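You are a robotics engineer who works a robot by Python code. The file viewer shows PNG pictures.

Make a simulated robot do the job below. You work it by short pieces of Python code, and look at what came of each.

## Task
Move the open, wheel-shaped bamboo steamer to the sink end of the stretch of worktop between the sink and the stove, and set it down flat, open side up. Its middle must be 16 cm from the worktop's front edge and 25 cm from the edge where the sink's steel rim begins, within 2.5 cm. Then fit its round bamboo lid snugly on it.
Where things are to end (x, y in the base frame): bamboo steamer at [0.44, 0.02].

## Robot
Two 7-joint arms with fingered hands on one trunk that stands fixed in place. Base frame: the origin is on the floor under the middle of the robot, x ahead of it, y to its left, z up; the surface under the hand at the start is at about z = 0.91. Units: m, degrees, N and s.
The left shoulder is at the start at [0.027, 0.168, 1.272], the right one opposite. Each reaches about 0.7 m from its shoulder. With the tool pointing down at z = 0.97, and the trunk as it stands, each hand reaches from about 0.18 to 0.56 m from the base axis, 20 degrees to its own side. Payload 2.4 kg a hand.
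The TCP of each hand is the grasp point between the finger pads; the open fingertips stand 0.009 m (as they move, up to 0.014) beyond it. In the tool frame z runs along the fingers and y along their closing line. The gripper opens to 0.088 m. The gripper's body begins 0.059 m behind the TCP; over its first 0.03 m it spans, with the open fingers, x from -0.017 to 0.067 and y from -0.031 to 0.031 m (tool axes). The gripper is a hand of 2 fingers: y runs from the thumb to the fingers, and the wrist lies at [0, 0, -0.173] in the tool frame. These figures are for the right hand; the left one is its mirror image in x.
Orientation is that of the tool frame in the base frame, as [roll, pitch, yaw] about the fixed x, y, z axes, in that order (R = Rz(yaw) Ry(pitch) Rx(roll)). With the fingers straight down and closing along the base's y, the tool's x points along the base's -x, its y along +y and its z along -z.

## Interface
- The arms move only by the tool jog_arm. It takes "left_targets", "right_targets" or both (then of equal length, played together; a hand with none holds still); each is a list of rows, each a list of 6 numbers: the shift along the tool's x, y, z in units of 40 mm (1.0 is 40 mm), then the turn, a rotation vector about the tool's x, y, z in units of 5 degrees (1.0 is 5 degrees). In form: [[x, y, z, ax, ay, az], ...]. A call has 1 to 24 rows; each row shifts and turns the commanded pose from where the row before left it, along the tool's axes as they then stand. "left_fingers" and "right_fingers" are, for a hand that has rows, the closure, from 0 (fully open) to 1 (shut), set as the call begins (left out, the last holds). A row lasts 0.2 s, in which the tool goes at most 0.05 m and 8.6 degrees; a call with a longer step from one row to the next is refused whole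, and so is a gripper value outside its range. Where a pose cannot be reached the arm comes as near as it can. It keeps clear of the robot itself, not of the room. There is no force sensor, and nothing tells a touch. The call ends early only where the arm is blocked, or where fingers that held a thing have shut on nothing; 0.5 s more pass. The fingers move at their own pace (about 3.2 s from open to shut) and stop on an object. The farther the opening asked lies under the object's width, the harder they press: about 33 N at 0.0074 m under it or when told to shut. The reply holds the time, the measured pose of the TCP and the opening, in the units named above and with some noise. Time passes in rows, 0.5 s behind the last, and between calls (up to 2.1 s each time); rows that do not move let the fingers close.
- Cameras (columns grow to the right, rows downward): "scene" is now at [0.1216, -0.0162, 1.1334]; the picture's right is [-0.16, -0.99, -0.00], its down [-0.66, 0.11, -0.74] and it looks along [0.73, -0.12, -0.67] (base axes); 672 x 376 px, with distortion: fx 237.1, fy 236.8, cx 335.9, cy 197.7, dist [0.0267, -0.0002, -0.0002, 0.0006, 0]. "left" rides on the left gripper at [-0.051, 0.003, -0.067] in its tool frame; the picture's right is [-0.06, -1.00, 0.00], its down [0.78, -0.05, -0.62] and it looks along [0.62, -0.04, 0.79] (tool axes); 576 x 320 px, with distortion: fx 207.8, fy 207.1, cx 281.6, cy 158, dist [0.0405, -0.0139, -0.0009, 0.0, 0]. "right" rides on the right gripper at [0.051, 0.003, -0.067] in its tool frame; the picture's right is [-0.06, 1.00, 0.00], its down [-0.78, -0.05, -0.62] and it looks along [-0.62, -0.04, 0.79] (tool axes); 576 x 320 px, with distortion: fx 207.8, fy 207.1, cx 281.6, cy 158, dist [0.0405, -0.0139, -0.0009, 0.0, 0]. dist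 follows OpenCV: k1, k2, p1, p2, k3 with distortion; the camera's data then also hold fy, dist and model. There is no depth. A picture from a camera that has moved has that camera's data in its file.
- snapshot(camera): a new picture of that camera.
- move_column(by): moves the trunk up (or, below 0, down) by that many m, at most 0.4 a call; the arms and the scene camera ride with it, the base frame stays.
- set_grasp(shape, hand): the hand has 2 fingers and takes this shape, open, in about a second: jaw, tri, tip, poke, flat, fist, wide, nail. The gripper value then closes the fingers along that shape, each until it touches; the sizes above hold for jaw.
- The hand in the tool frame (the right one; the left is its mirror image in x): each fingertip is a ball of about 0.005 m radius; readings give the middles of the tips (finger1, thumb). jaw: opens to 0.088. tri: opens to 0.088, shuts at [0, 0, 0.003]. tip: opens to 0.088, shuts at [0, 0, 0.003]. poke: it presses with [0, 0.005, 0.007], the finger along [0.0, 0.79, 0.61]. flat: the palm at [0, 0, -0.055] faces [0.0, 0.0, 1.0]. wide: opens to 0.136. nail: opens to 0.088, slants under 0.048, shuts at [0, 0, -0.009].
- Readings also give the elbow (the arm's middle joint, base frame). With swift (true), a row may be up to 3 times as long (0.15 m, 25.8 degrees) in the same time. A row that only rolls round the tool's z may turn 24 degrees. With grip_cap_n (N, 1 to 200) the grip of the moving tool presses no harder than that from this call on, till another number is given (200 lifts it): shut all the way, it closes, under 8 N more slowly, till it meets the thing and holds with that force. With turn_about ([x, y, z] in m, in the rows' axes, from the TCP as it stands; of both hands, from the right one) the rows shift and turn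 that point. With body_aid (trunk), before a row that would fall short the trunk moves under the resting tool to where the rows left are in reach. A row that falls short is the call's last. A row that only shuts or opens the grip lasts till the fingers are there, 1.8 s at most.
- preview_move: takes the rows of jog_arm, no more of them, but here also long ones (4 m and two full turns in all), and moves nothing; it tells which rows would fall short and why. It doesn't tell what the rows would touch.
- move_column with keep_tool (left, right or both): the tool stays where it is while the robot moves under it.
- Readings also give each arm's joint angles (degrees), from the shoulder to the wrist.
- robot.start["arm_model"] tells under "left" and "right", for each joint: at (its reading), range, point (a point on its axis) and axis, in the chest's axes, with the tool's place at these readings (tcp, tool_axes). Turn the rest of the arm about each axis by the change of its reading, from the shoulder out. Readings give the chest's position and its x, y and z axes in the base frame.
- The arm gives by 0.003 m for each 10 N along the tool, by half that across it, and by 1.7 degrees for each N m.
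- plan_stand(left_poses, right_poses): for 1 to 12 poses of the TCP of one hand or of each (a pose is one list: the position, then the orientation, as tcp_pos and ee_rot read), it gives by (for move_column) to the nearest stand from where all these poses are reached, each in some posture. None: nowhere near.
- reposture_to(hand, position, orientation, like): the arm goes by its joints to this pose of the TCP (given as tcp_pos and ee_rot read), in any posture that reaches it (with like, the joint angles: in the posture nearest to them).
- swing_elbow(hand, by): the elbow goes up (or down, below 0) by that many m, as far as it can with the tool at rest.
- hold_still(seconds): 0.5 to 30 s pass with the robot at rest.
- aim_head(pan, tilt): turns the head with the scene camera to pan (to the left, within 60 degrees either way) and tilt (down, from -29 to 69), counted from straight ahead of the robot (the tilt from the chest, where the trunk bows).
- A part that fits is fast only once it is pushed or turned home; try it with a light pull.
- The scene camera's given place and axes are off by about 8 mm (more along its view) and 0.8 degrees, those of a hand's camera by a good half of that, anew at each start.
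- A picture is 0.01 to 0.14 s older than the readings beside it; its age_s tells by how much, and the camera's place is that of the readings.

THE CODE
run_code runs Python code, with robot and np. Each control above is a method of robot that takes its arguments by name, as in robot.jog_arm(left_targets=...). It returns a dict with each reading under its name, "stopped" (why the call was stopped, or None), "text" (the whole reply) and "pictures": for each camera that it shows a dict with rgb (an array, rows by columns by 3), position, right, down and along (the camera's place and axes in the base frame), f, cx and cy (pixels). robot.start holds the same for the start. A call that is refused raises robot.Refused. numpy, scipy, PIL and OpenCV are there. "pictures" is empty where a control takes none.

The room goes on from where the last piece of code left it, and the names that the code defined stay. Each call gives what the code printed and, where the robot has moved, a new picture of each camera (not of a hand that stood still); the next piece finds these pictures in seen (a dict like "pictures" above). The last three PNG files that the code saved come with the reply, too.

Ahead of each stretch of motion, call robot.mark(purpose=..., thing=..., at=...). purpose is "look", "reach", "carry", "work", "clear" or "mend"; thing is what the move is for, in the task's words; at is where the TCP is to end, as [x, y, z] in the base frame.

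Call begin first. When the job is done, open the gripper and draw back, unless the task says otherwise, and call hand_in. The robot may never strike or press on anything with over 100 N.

Request:
begin()

```text
The code runs in /workdir/runs/start0.
clock: 0.0
left_tcp_pos: [0.4127, -0.0012, 1.2359]
left_ee_rot: [179.9, -0.1, 180.0]
left_finger_gap: 0.0881
left_shape: jaw
left_fingertips: [[-0.0007, 0.0494, 0.0031], [0.0002, -0.051, 0.0035]]
left_joint angles: [99.3, 13.1, -70.6, 78.1, -86.9, 112.0, -23.1]
left_elbow: [0.2927, 0.2034, 1.3167]
right_tcp_pos: [0.2934, -0.3289, 1.1971]
right_ee_rot: [180.0, -0.1, 180.0]
right_finger_gap: 0.088
right_shape: jaw
right_fingertips: [[-0.0002, 0.0495, 0.0043], [0.0, -0.0485, 0.0032]]
right_joint angles: [63.8, 81.1, -36.5, 116.1, -82.1, 114.9, 124.7]
right_elbow: [0.0868, -0.4328, 1.2647]
trunk travel left (down, up): [-0.5, 0.349]
chest position: [0.0108, -0.0023, 1.2719]
chest axes: [[0.9995, -0.0004, -0.0329], [0.0004, 1.0, 0.0015], [0.0329, -0.0015, 0.9995]]
head pan, tilt: [-9.2, 42.1]
at 0 s; pictures: scene, right, left
```

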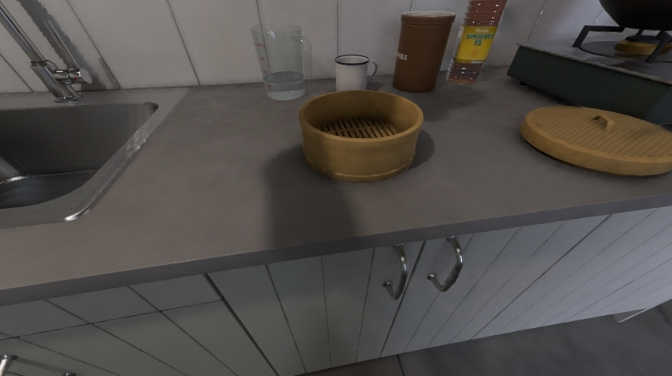

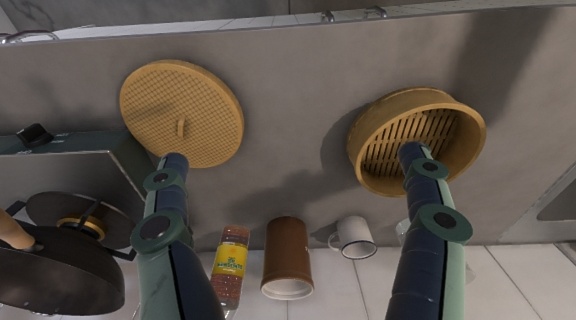

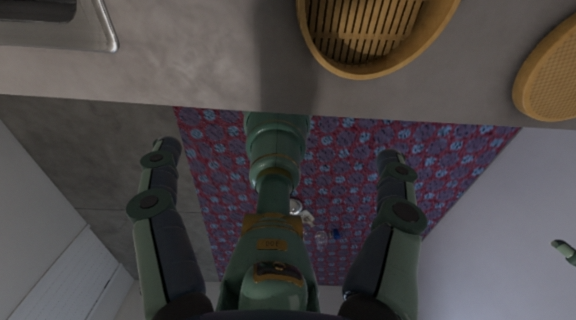

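```python
import cv2, json
from PIL import Image
st=robot.start
print(st.keys())
for k,v in st['pictures'].items():
    print(k,{a:b for a,b in v.items() if a!='rgb'})
    Image.fromarray(v['rgb']).resize((v['rgb'].shape[1]*3,v['rgb'].shape[0]*3),Image.LANCZOS).save(f'{k}0.png')
print(st['arm_model'])
print([m for m in dir(robot) if not m.startswith('_')])
```

```text
dict_keys(['stopped', 'text', 'clock', 'left_tcp_pos', 'left_ee_rot', 'left_finger_gap', 'left_shape', 'left_fingertips', 'left_joint angles', 'left_elbow', 'right_tcp_pos', 'right_ee_rot', 'right_finger_gap', 'right_shape', 'right_fingertips', 'right_joint angles', 'right_elbow', 'trunk travel left (down, up)', 'chest position', 'chest axes', 'head pan, tilt', 'pictures', 'arm_model'])
scene {'position': array([ 0.1216, -0.0162,  1.1334]), 'right': array([-1.594e-01, -9.872e-01, -9.000e-04]), 'down': array([-0.664 ,  0.1079, -0.7399]), 'along': array([ 0.7306, -0.1173, -0.6727]), 'f': 237.1, 'cx': 335.9, 'cy': 197.7, 'fy': 236.8, 'dist': array([ 0.0267, -0.0002, -0.0002,  0.0006,  0.    ]), 'model': 'radial', 'age_s': 0.017}
right {'position': array([ 0.2423, -0.3264,  1.265 ]), 'right': array([0.0622, 0.9981, 0.0017]), 'down': array([ 0.7854, -0.05  ,  0.617 ]), 'along': array([ 0.6159, -0.037 , -0.7869]), 'f': 207.8, 'cx': 281.6, 'cy': 158.0, 'fy': 207.1, 'dist': array([ 0.0405, -0.0139, -0.0009,  0.    ,  0.    ]), 'model': 'radial', 'age_s': 0.015}
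left {'position': array([0.4654, 0.0025, 1.3039]), 'right': array([ 0.0608, -0.9981, -0.0014]), 'down': array([-0.7833, -0.0485,  0.6198]), 'along': array([-0.6187, -0.0365, -0.7848]), 'f': 207.8, 'cx': 281.6, 'cy': 158.0, 'fy': 207.1, 'dist': array([ 0.0405, -0.0139, -0.0009,  0.    ,  0.    ]), 'model': 'radial', 'age_s': 0.022}
{'left': {'at': [99.26, 13.06, -70.63, 78.09, -86.91, 111.99, -23.15], 'range': [[-66.0, 170.0], [-23.0, 147.0], [-147.0, 147.0], [2.0, 144.0], [-164.0, 164.0], [-115.0, 115.0], [-172.0, 172.0]], 'point': [[0.016, 0.1056, 0.0002], [0.016, 0.1697, 0.0001], [0.094, 0.188, 0.013], [0.2802, 0.2056, 0.0532], [0.3331, 0.1488, 0.0864], [0.3927, 0.0042, 0.1524], [0.3946, 0.0041, 0.0974]], 'axis': [[0.0, -1.0, 0.0015], [-0.164, 0.0014, 0.9865], [-0.961, -0.2262, -0.1594], [0.2286, -0.3245, -0.9179], [-0.3509, 0.852, -0.3886], [0.9191, 0.3928, 0.0314], [-0.035, 0.0018, 0.9994]], 'slides': [False, False, False, False, False, False, False], 'tcp': [0.3987, 0.0039, -0.0206], 'tool_axes': [[-0.9994, 0.0003, -0.035], [0.0004, 1.0, -0.0018], [0.035, -0.0018, -0.9994]]}, 'right': {'at': [63.83, 81.14, -36.55, 116.08, -82.07, 114.95, 124.72], 'range': [[-66.0, 170.0], [-23.0, 147.0], [-147.0, 147.0], [2.0, 144.0], [-164.0, 164.0], [-115.0, 115.0], [-172.0, 172.0]], 'point': [[0.016, -0.1019, 0.0005], [0.016, -0.166, 0.0006], [0.0272, -0.2461, -0.0048], [0.0776, -0.4306, -0.0046], [0.15, -0.4126, 0.035], [0.274, -0.3248, 0.1107], [0.2759, -0.3249, 0.0557]], 'axis': [[0.0, -1.0, 0.0015], [-0.4383, -0.0013, -0.8988], [0.1383, -0.9882, -0.066], [-0.4525, -0.1224, 0.8833], [0.7304, 0.5174, 0.4458], [-0.5692, 0.822, -0.0214], [0.0342, -0.0024, -0.9994]], 'slides': [False, False, False, False, False, False, False], 'tcp': [0.2799, -0.3252, -0.0623], 'tool_axes': [[-0.9994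, -0.0001, -0.0342], [0.0, 1.0, -0.0024], [0.0342, -0.0024, -0.9994]]}}
['Refused', 'start']
at 0 s; pictures: right0.png, left0.png
```

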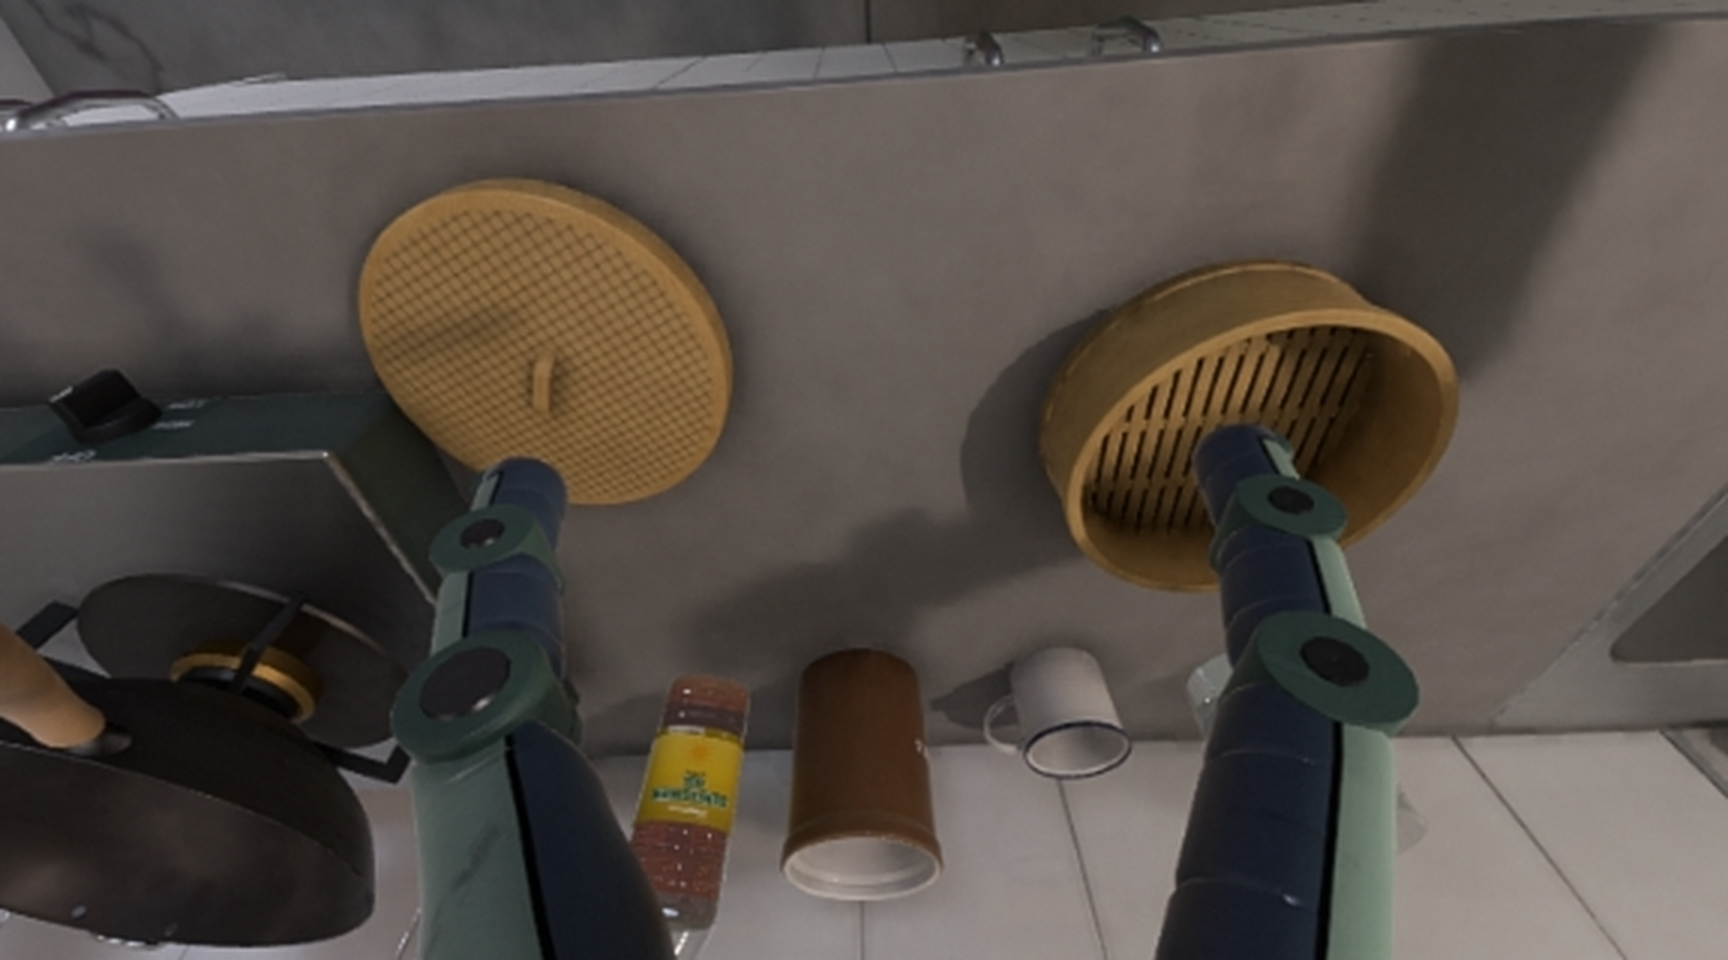

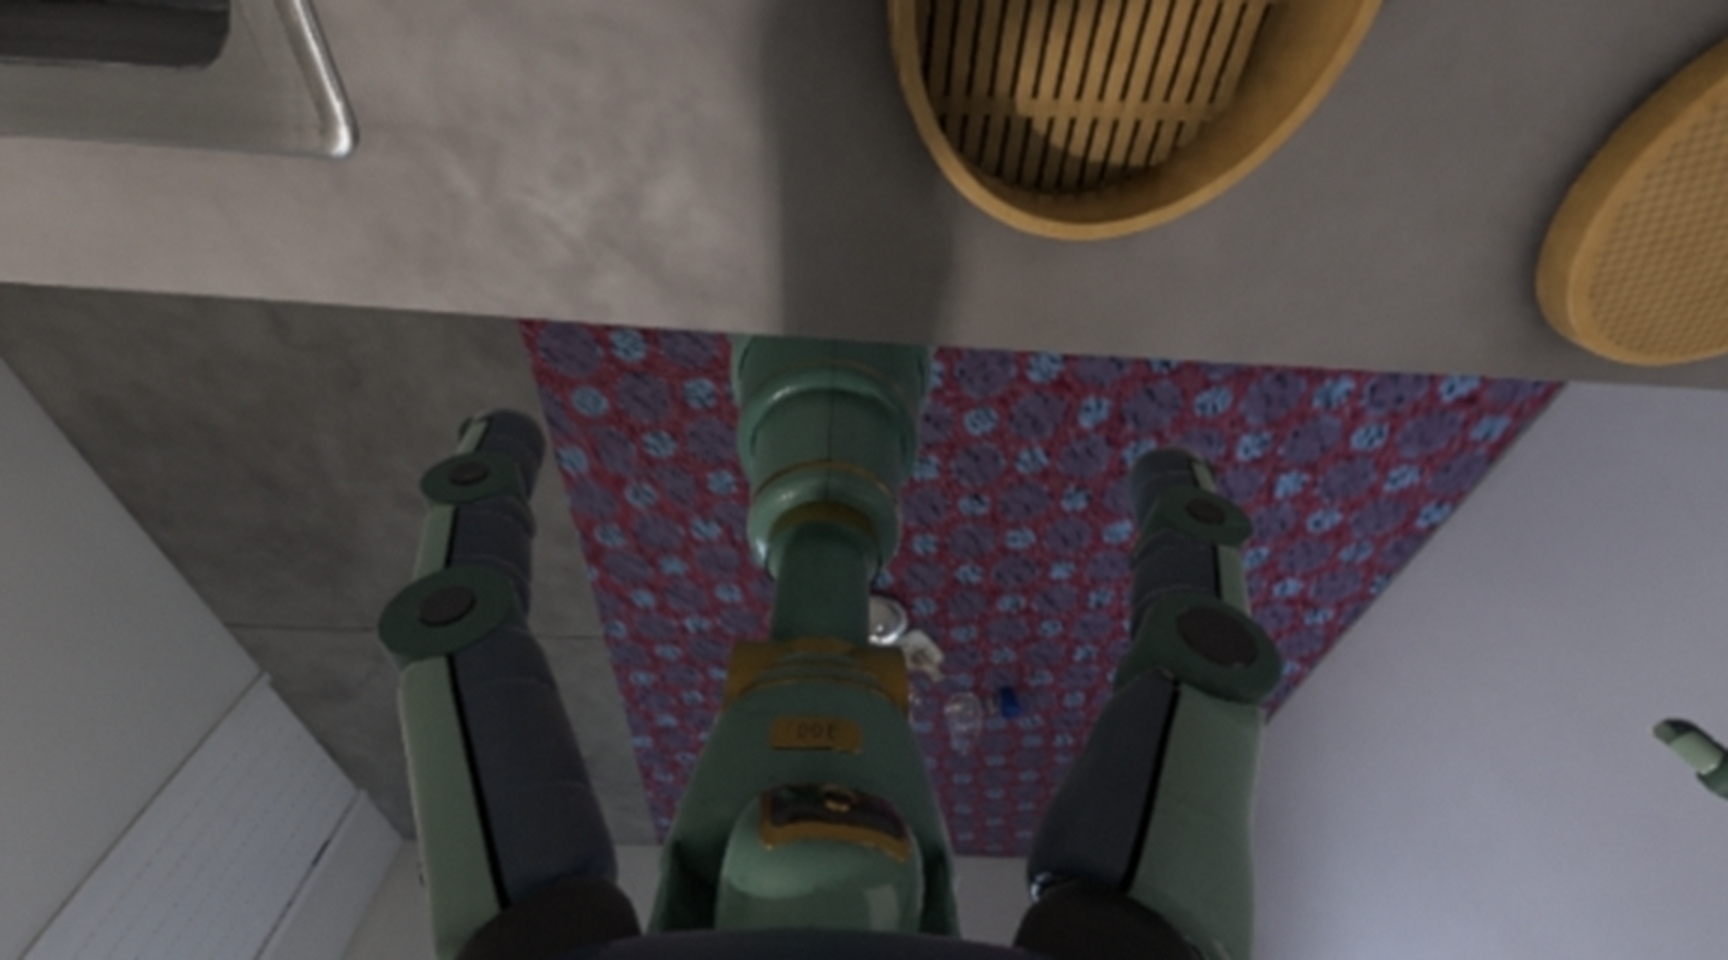

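View /workdir/runs/start0/scene0.png

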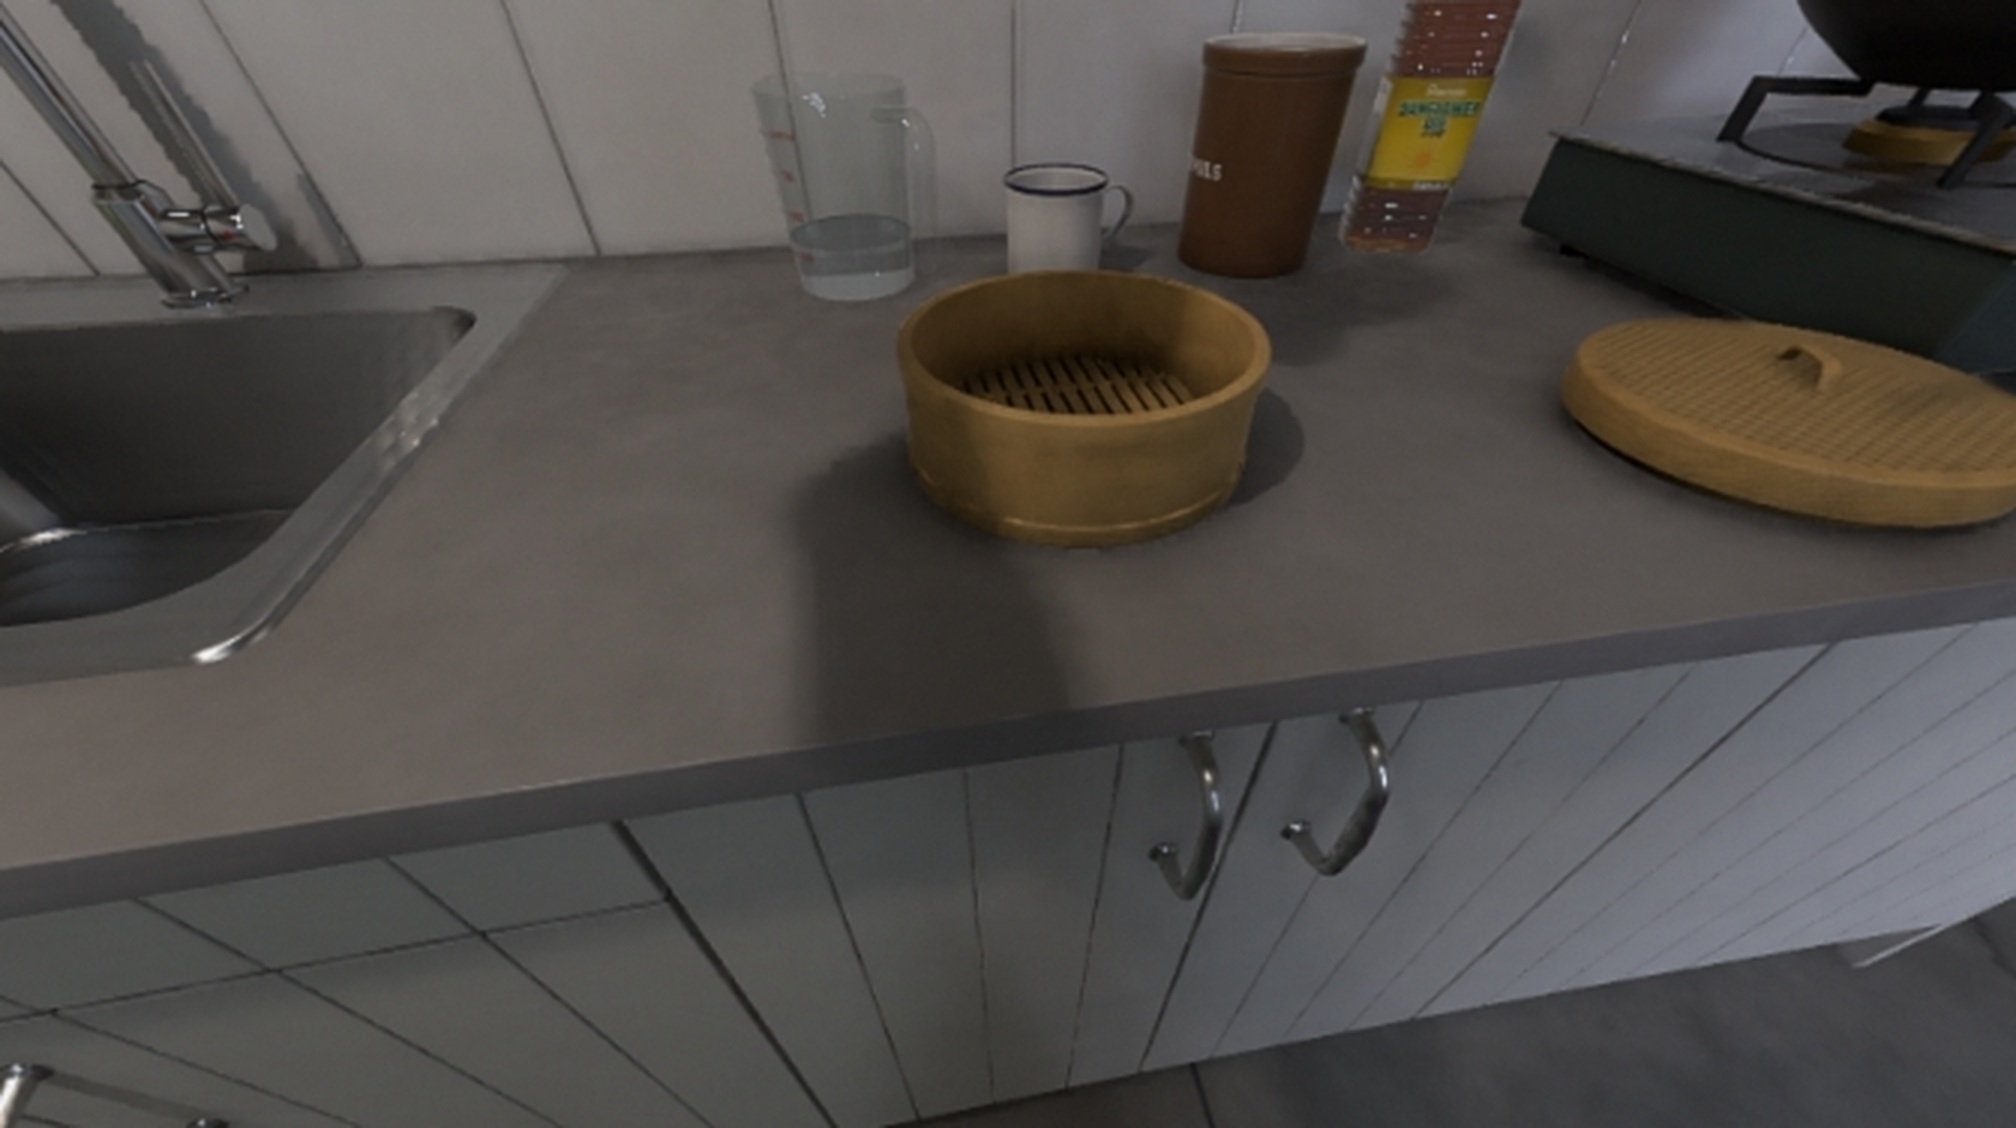

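```python
from scipy.spatial.transform import Rotation as Rot
from scipy.optimize import least_squares
np.set_printoptions(precision=4,suppress=True,linewidth=150)
def KK(c): return np.array([[c['f'],0,c['cx']],[0,c.get('fy',c['f']),c['cy']],[0,0,1.]])
def Rc(c):
    R=np.array([c['right'],c['down'],c['along']],float).T
    u,s,vt=np.linalg.svd(R); return u@vt
def rays(c,px):
    px=np.array(px,float).reshape(-1,1,2)
    n=cv2.undistortPoints(px,KK(c),np.array(c['dist'],float)).reshape(-1,2)
    d=np.c_[n,np.ones(len(n))]@Rc(c).T
    return d/np.linalg.norm(d,axis=1)[:,None]
def onz(c,px,z):
    d=rays(c,px); p=np.array(c['position'])
    return p+d*((z-p[2])/d[:,2])[:,None]
def proj(c,P):
    P=np.array(P,float).reshape(-1,3)
    q=(P-np.array(c['position']))@Rc(c)
    uv,_=cv2.projectPoints(q.reshape(-1,1,3),np.zeros(3),np.zeros(3),KK(c),np.array(c['dist'],float))
    return uv.reshape(-1,2)
def tri(obs):
    A=np.zeros((3,3));b=np.zeros(3)
    for c,px in obs:
        d=rays(c,[px])[0];M=np.eye(3)-np.outer(d,d);A+=M;b+=M@np.array(c['position'])
    P=np.linalg.solve(A,b)
    return P,[np.round(proj(c,P)[0]-np.array(px),1) for c,px in obs]
def s3(p,s=3): return (np.array(p,float)+.5)/s-.5
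P0=st['pictures'];S0,R0,L0=P0['scene'],P0['right'],P0['left']
for z in (0.90,0.91,0.92):
    print('z',z)
    print('edge S',onz(S0,s3([(0,868),(500,795),(1000,717),(1500,647),(2000,582)]),z)[:,:2].tolist().__repr__()[:0], onz(S0,s3([(0,868),(500,795),(1000,717),(1500,647),(2000,582)]),z)[:,:2].ravel())
    print('edge L',onz(L0,s3([(0,283),(520,319),(935,346),(1565,381)]),z)[:,:2].ravel())
    print('edge R',onz(R0,s3([(0,143),(500,107),(1000,70),(1700,15)]),z)[:,:2].ravel())
    print('sink S',onz(S0,s3([(570,268),(440,425),(270,632)]),z)[:,:2].ravel())
    print('sink L',onz(L0,s3([(312,0),(357,130)]),z)[:,:2].ravel())
    print('sink R',onz(R0,s3([(1492,722),(1728,470)]),z)[:,:2].ravel())
def crop(c,box,s,name,pts=None,gain=1.0):
    x0,y0,x1,y1=box
    im=cv2.resize(c['rgb'][y0:y1,x0:x1],None,fx=s,fy=s,interpolation=cv2.INTER_CUBIC)
    im=np.clip(im.astype(float)*gain,0,255).astype(np.uint8).copy()
    if pts is not None:
        for grp,col in pts:
            for u,v in grp:
                if abs(u)<5000 and abs(v)<5000:
                    cv2.circle(im,(int(round((u-x0+.5)*s-.5)),int(round((v-y0+.5)*s-.5))),1,col,-1)
    Image.fromarray(im).save(name)
crop(S0,(285,75,445,195),10,'a.png',gain=1.6)
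crop(S0,(510,90,672,190),10,'b.png',gain=1.6)
crop(R0,(110,50,255,180),10,'c.png',gain=1.3)
```

```text
z 0.9
edge S  [ 0.2953  0.2948  0.2964  0.1457  0.3017 -0.0414  0.3054 -0.267   0.3082 -0.5205]
edge L [ 0.2716  0.5428  0.269   0.2139  0.2673 -0.0722  0.2644 -0.5264]
edge R [ 0.2838 -0.7642  0.2828 -0.5017  0.2818 -0.253   0.2812  0.0707]
sink S [0.9015 0.2841 0.5947 0.2804 0.4033 0.2756]
sink L [0.4366 0.2719 0.3781 0.2742]
sink R [0.8997 0.309  0.5649 0.2934]
z 0.91
edge S  [ 0.2878  0.2814  0.2889  0.1387  0.294  -0.0404  0.2975 -0.2563  0.3002 -0.4989]
edge L [ 0.2764  0.5294  0.2738  0.2087  0.2722 -0.0704  0.2694 -0.5133]
edge R [ 0.2826 -0.7522  0.2817 -0.4969  0.2808 -0.255   0.2801  0.0599]
sink S [0.8681 0.2713 0.5744 0.2677 0.3912 0.2631]
sink L [0.4373 0.2653 0.3803 0.2675]
sink R [0.8817 0.2916 0.556  0.2765]
z 0.92
edge S  [ 0.2804  0.2681  0.2814  0.1318  0.2863 -0.0393  0.2896 -0.2455  0.2922 -0.4773]
edge L [ 0.2812  0.5161  0.2787  0.2035  0.2771 -0.0685  0.2743 -0.5003]
edge R [ 0.2815 -0.7402  0.2805 -0.4921  0.2797 -0.257   0.279   0.049 ]
sink S [0.8347 0.2584 0.5542 0.255  0.3791 0.2506]
sink L [0.438  0.2586 0.3825 0.2608]
sink R [0.8637 0.2742 0.5472 0.2595]
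at 0 s; pictures: a.png, b.png, c.png
```

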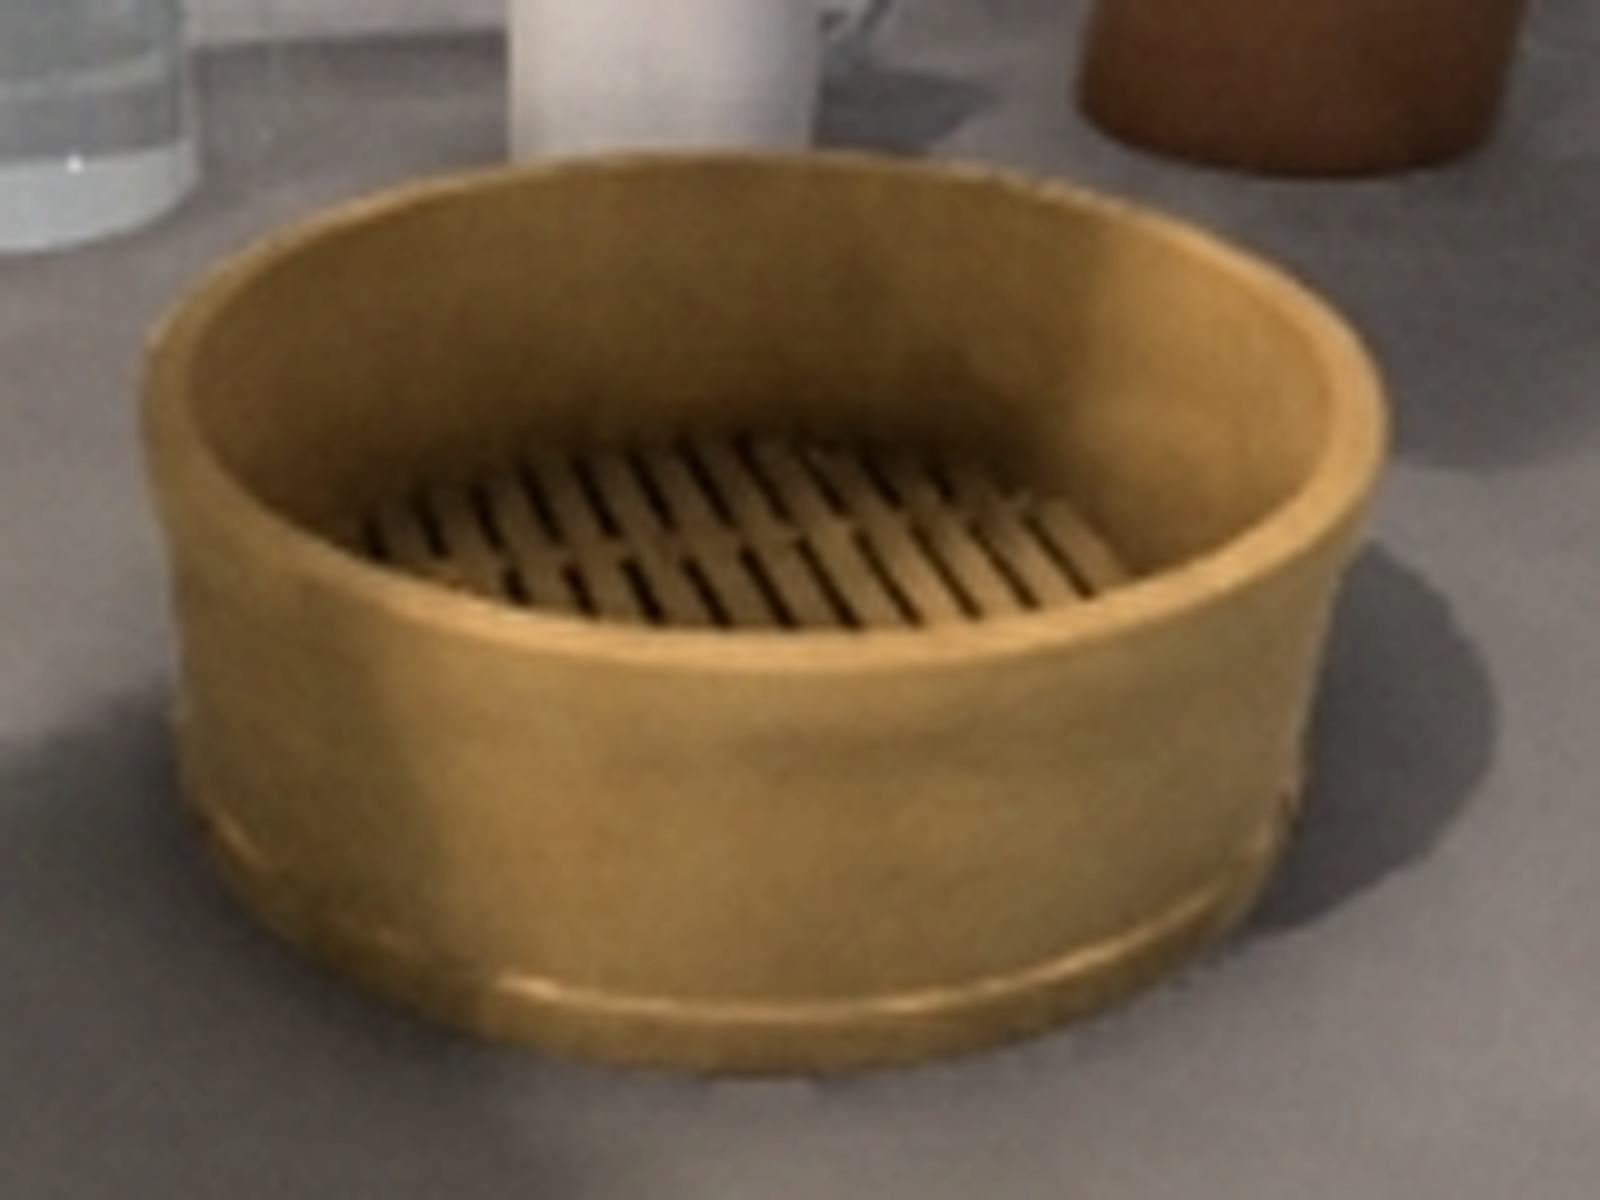

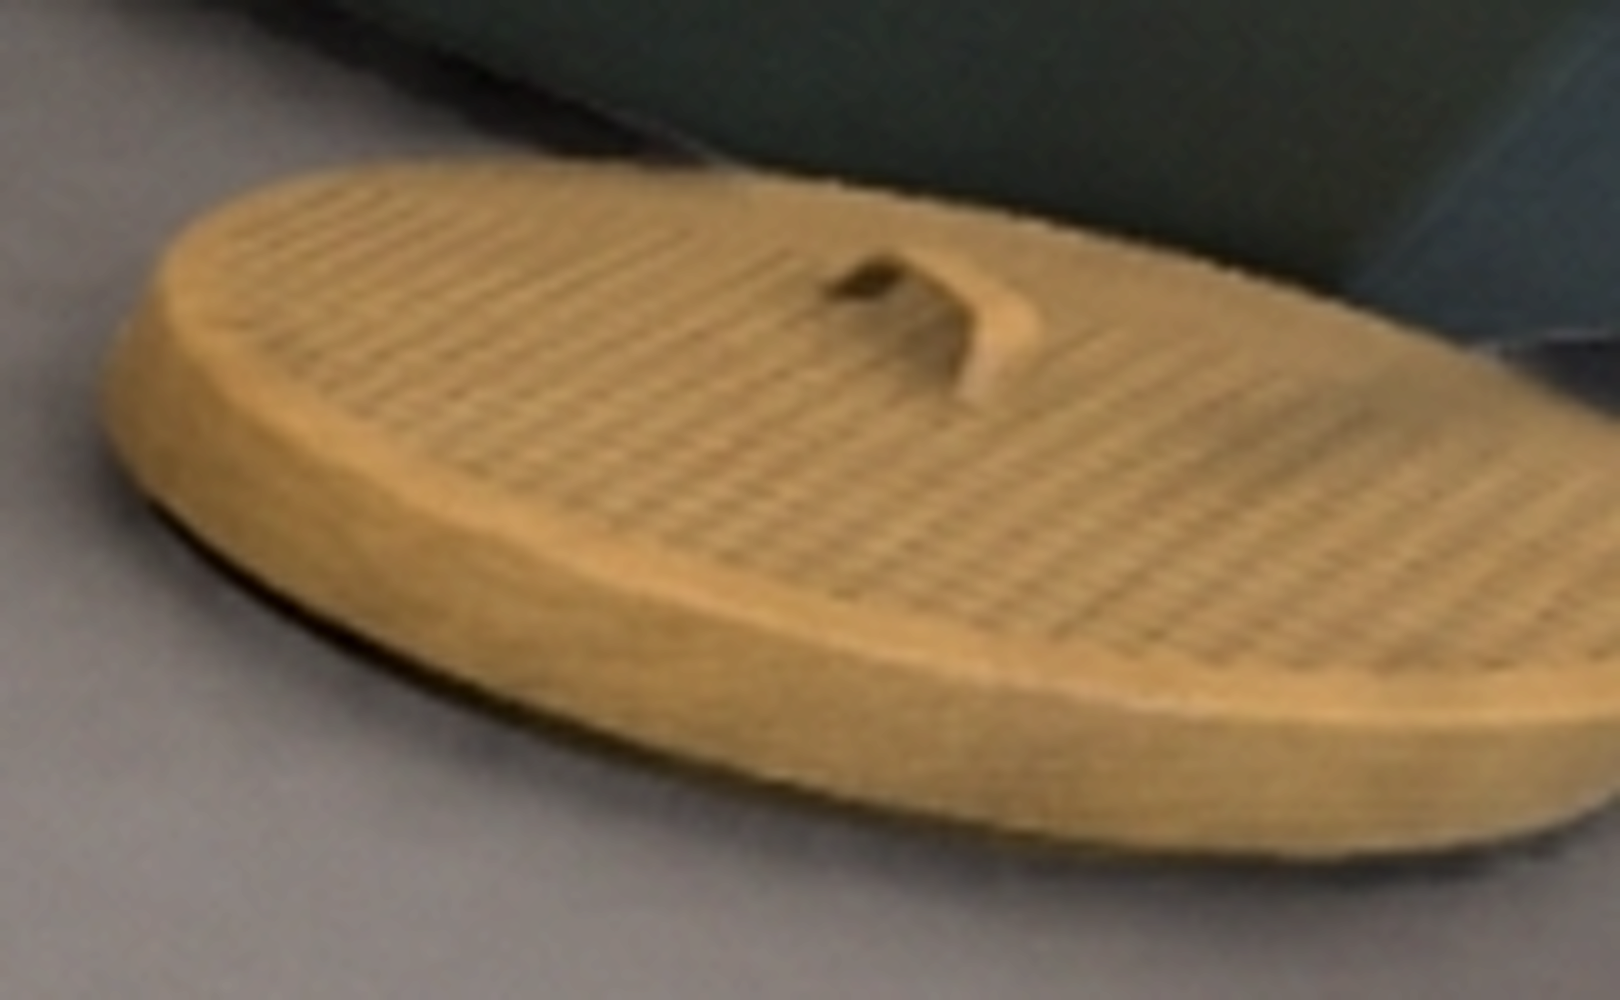

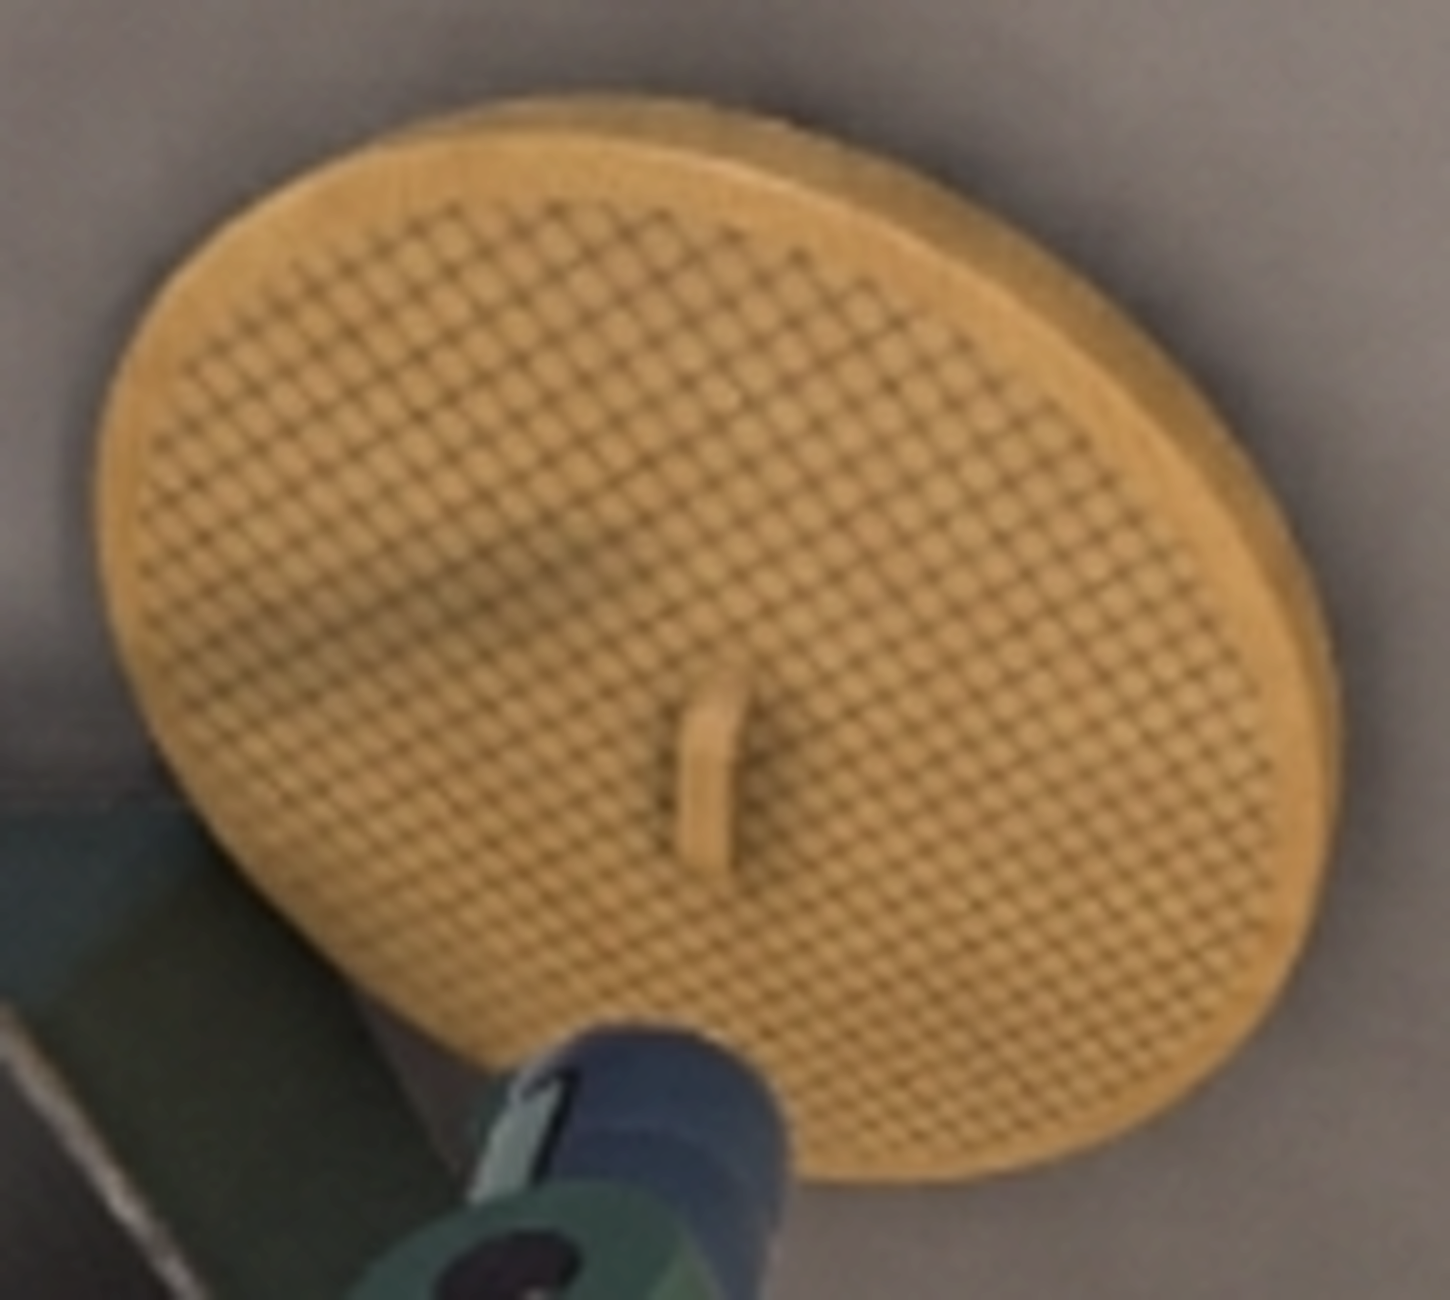

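```python
crop(R0,(340,78,495,205),10,'a.png',gain=1.5)
crop(L0,(288,0,468,90),10,'b.png',gain=1.5)
crop(L0,(500,0,576,130),10,'c.png',gain=1.5)
```

```text
at 0 s; pictures: a.png, b.png, c.png
```

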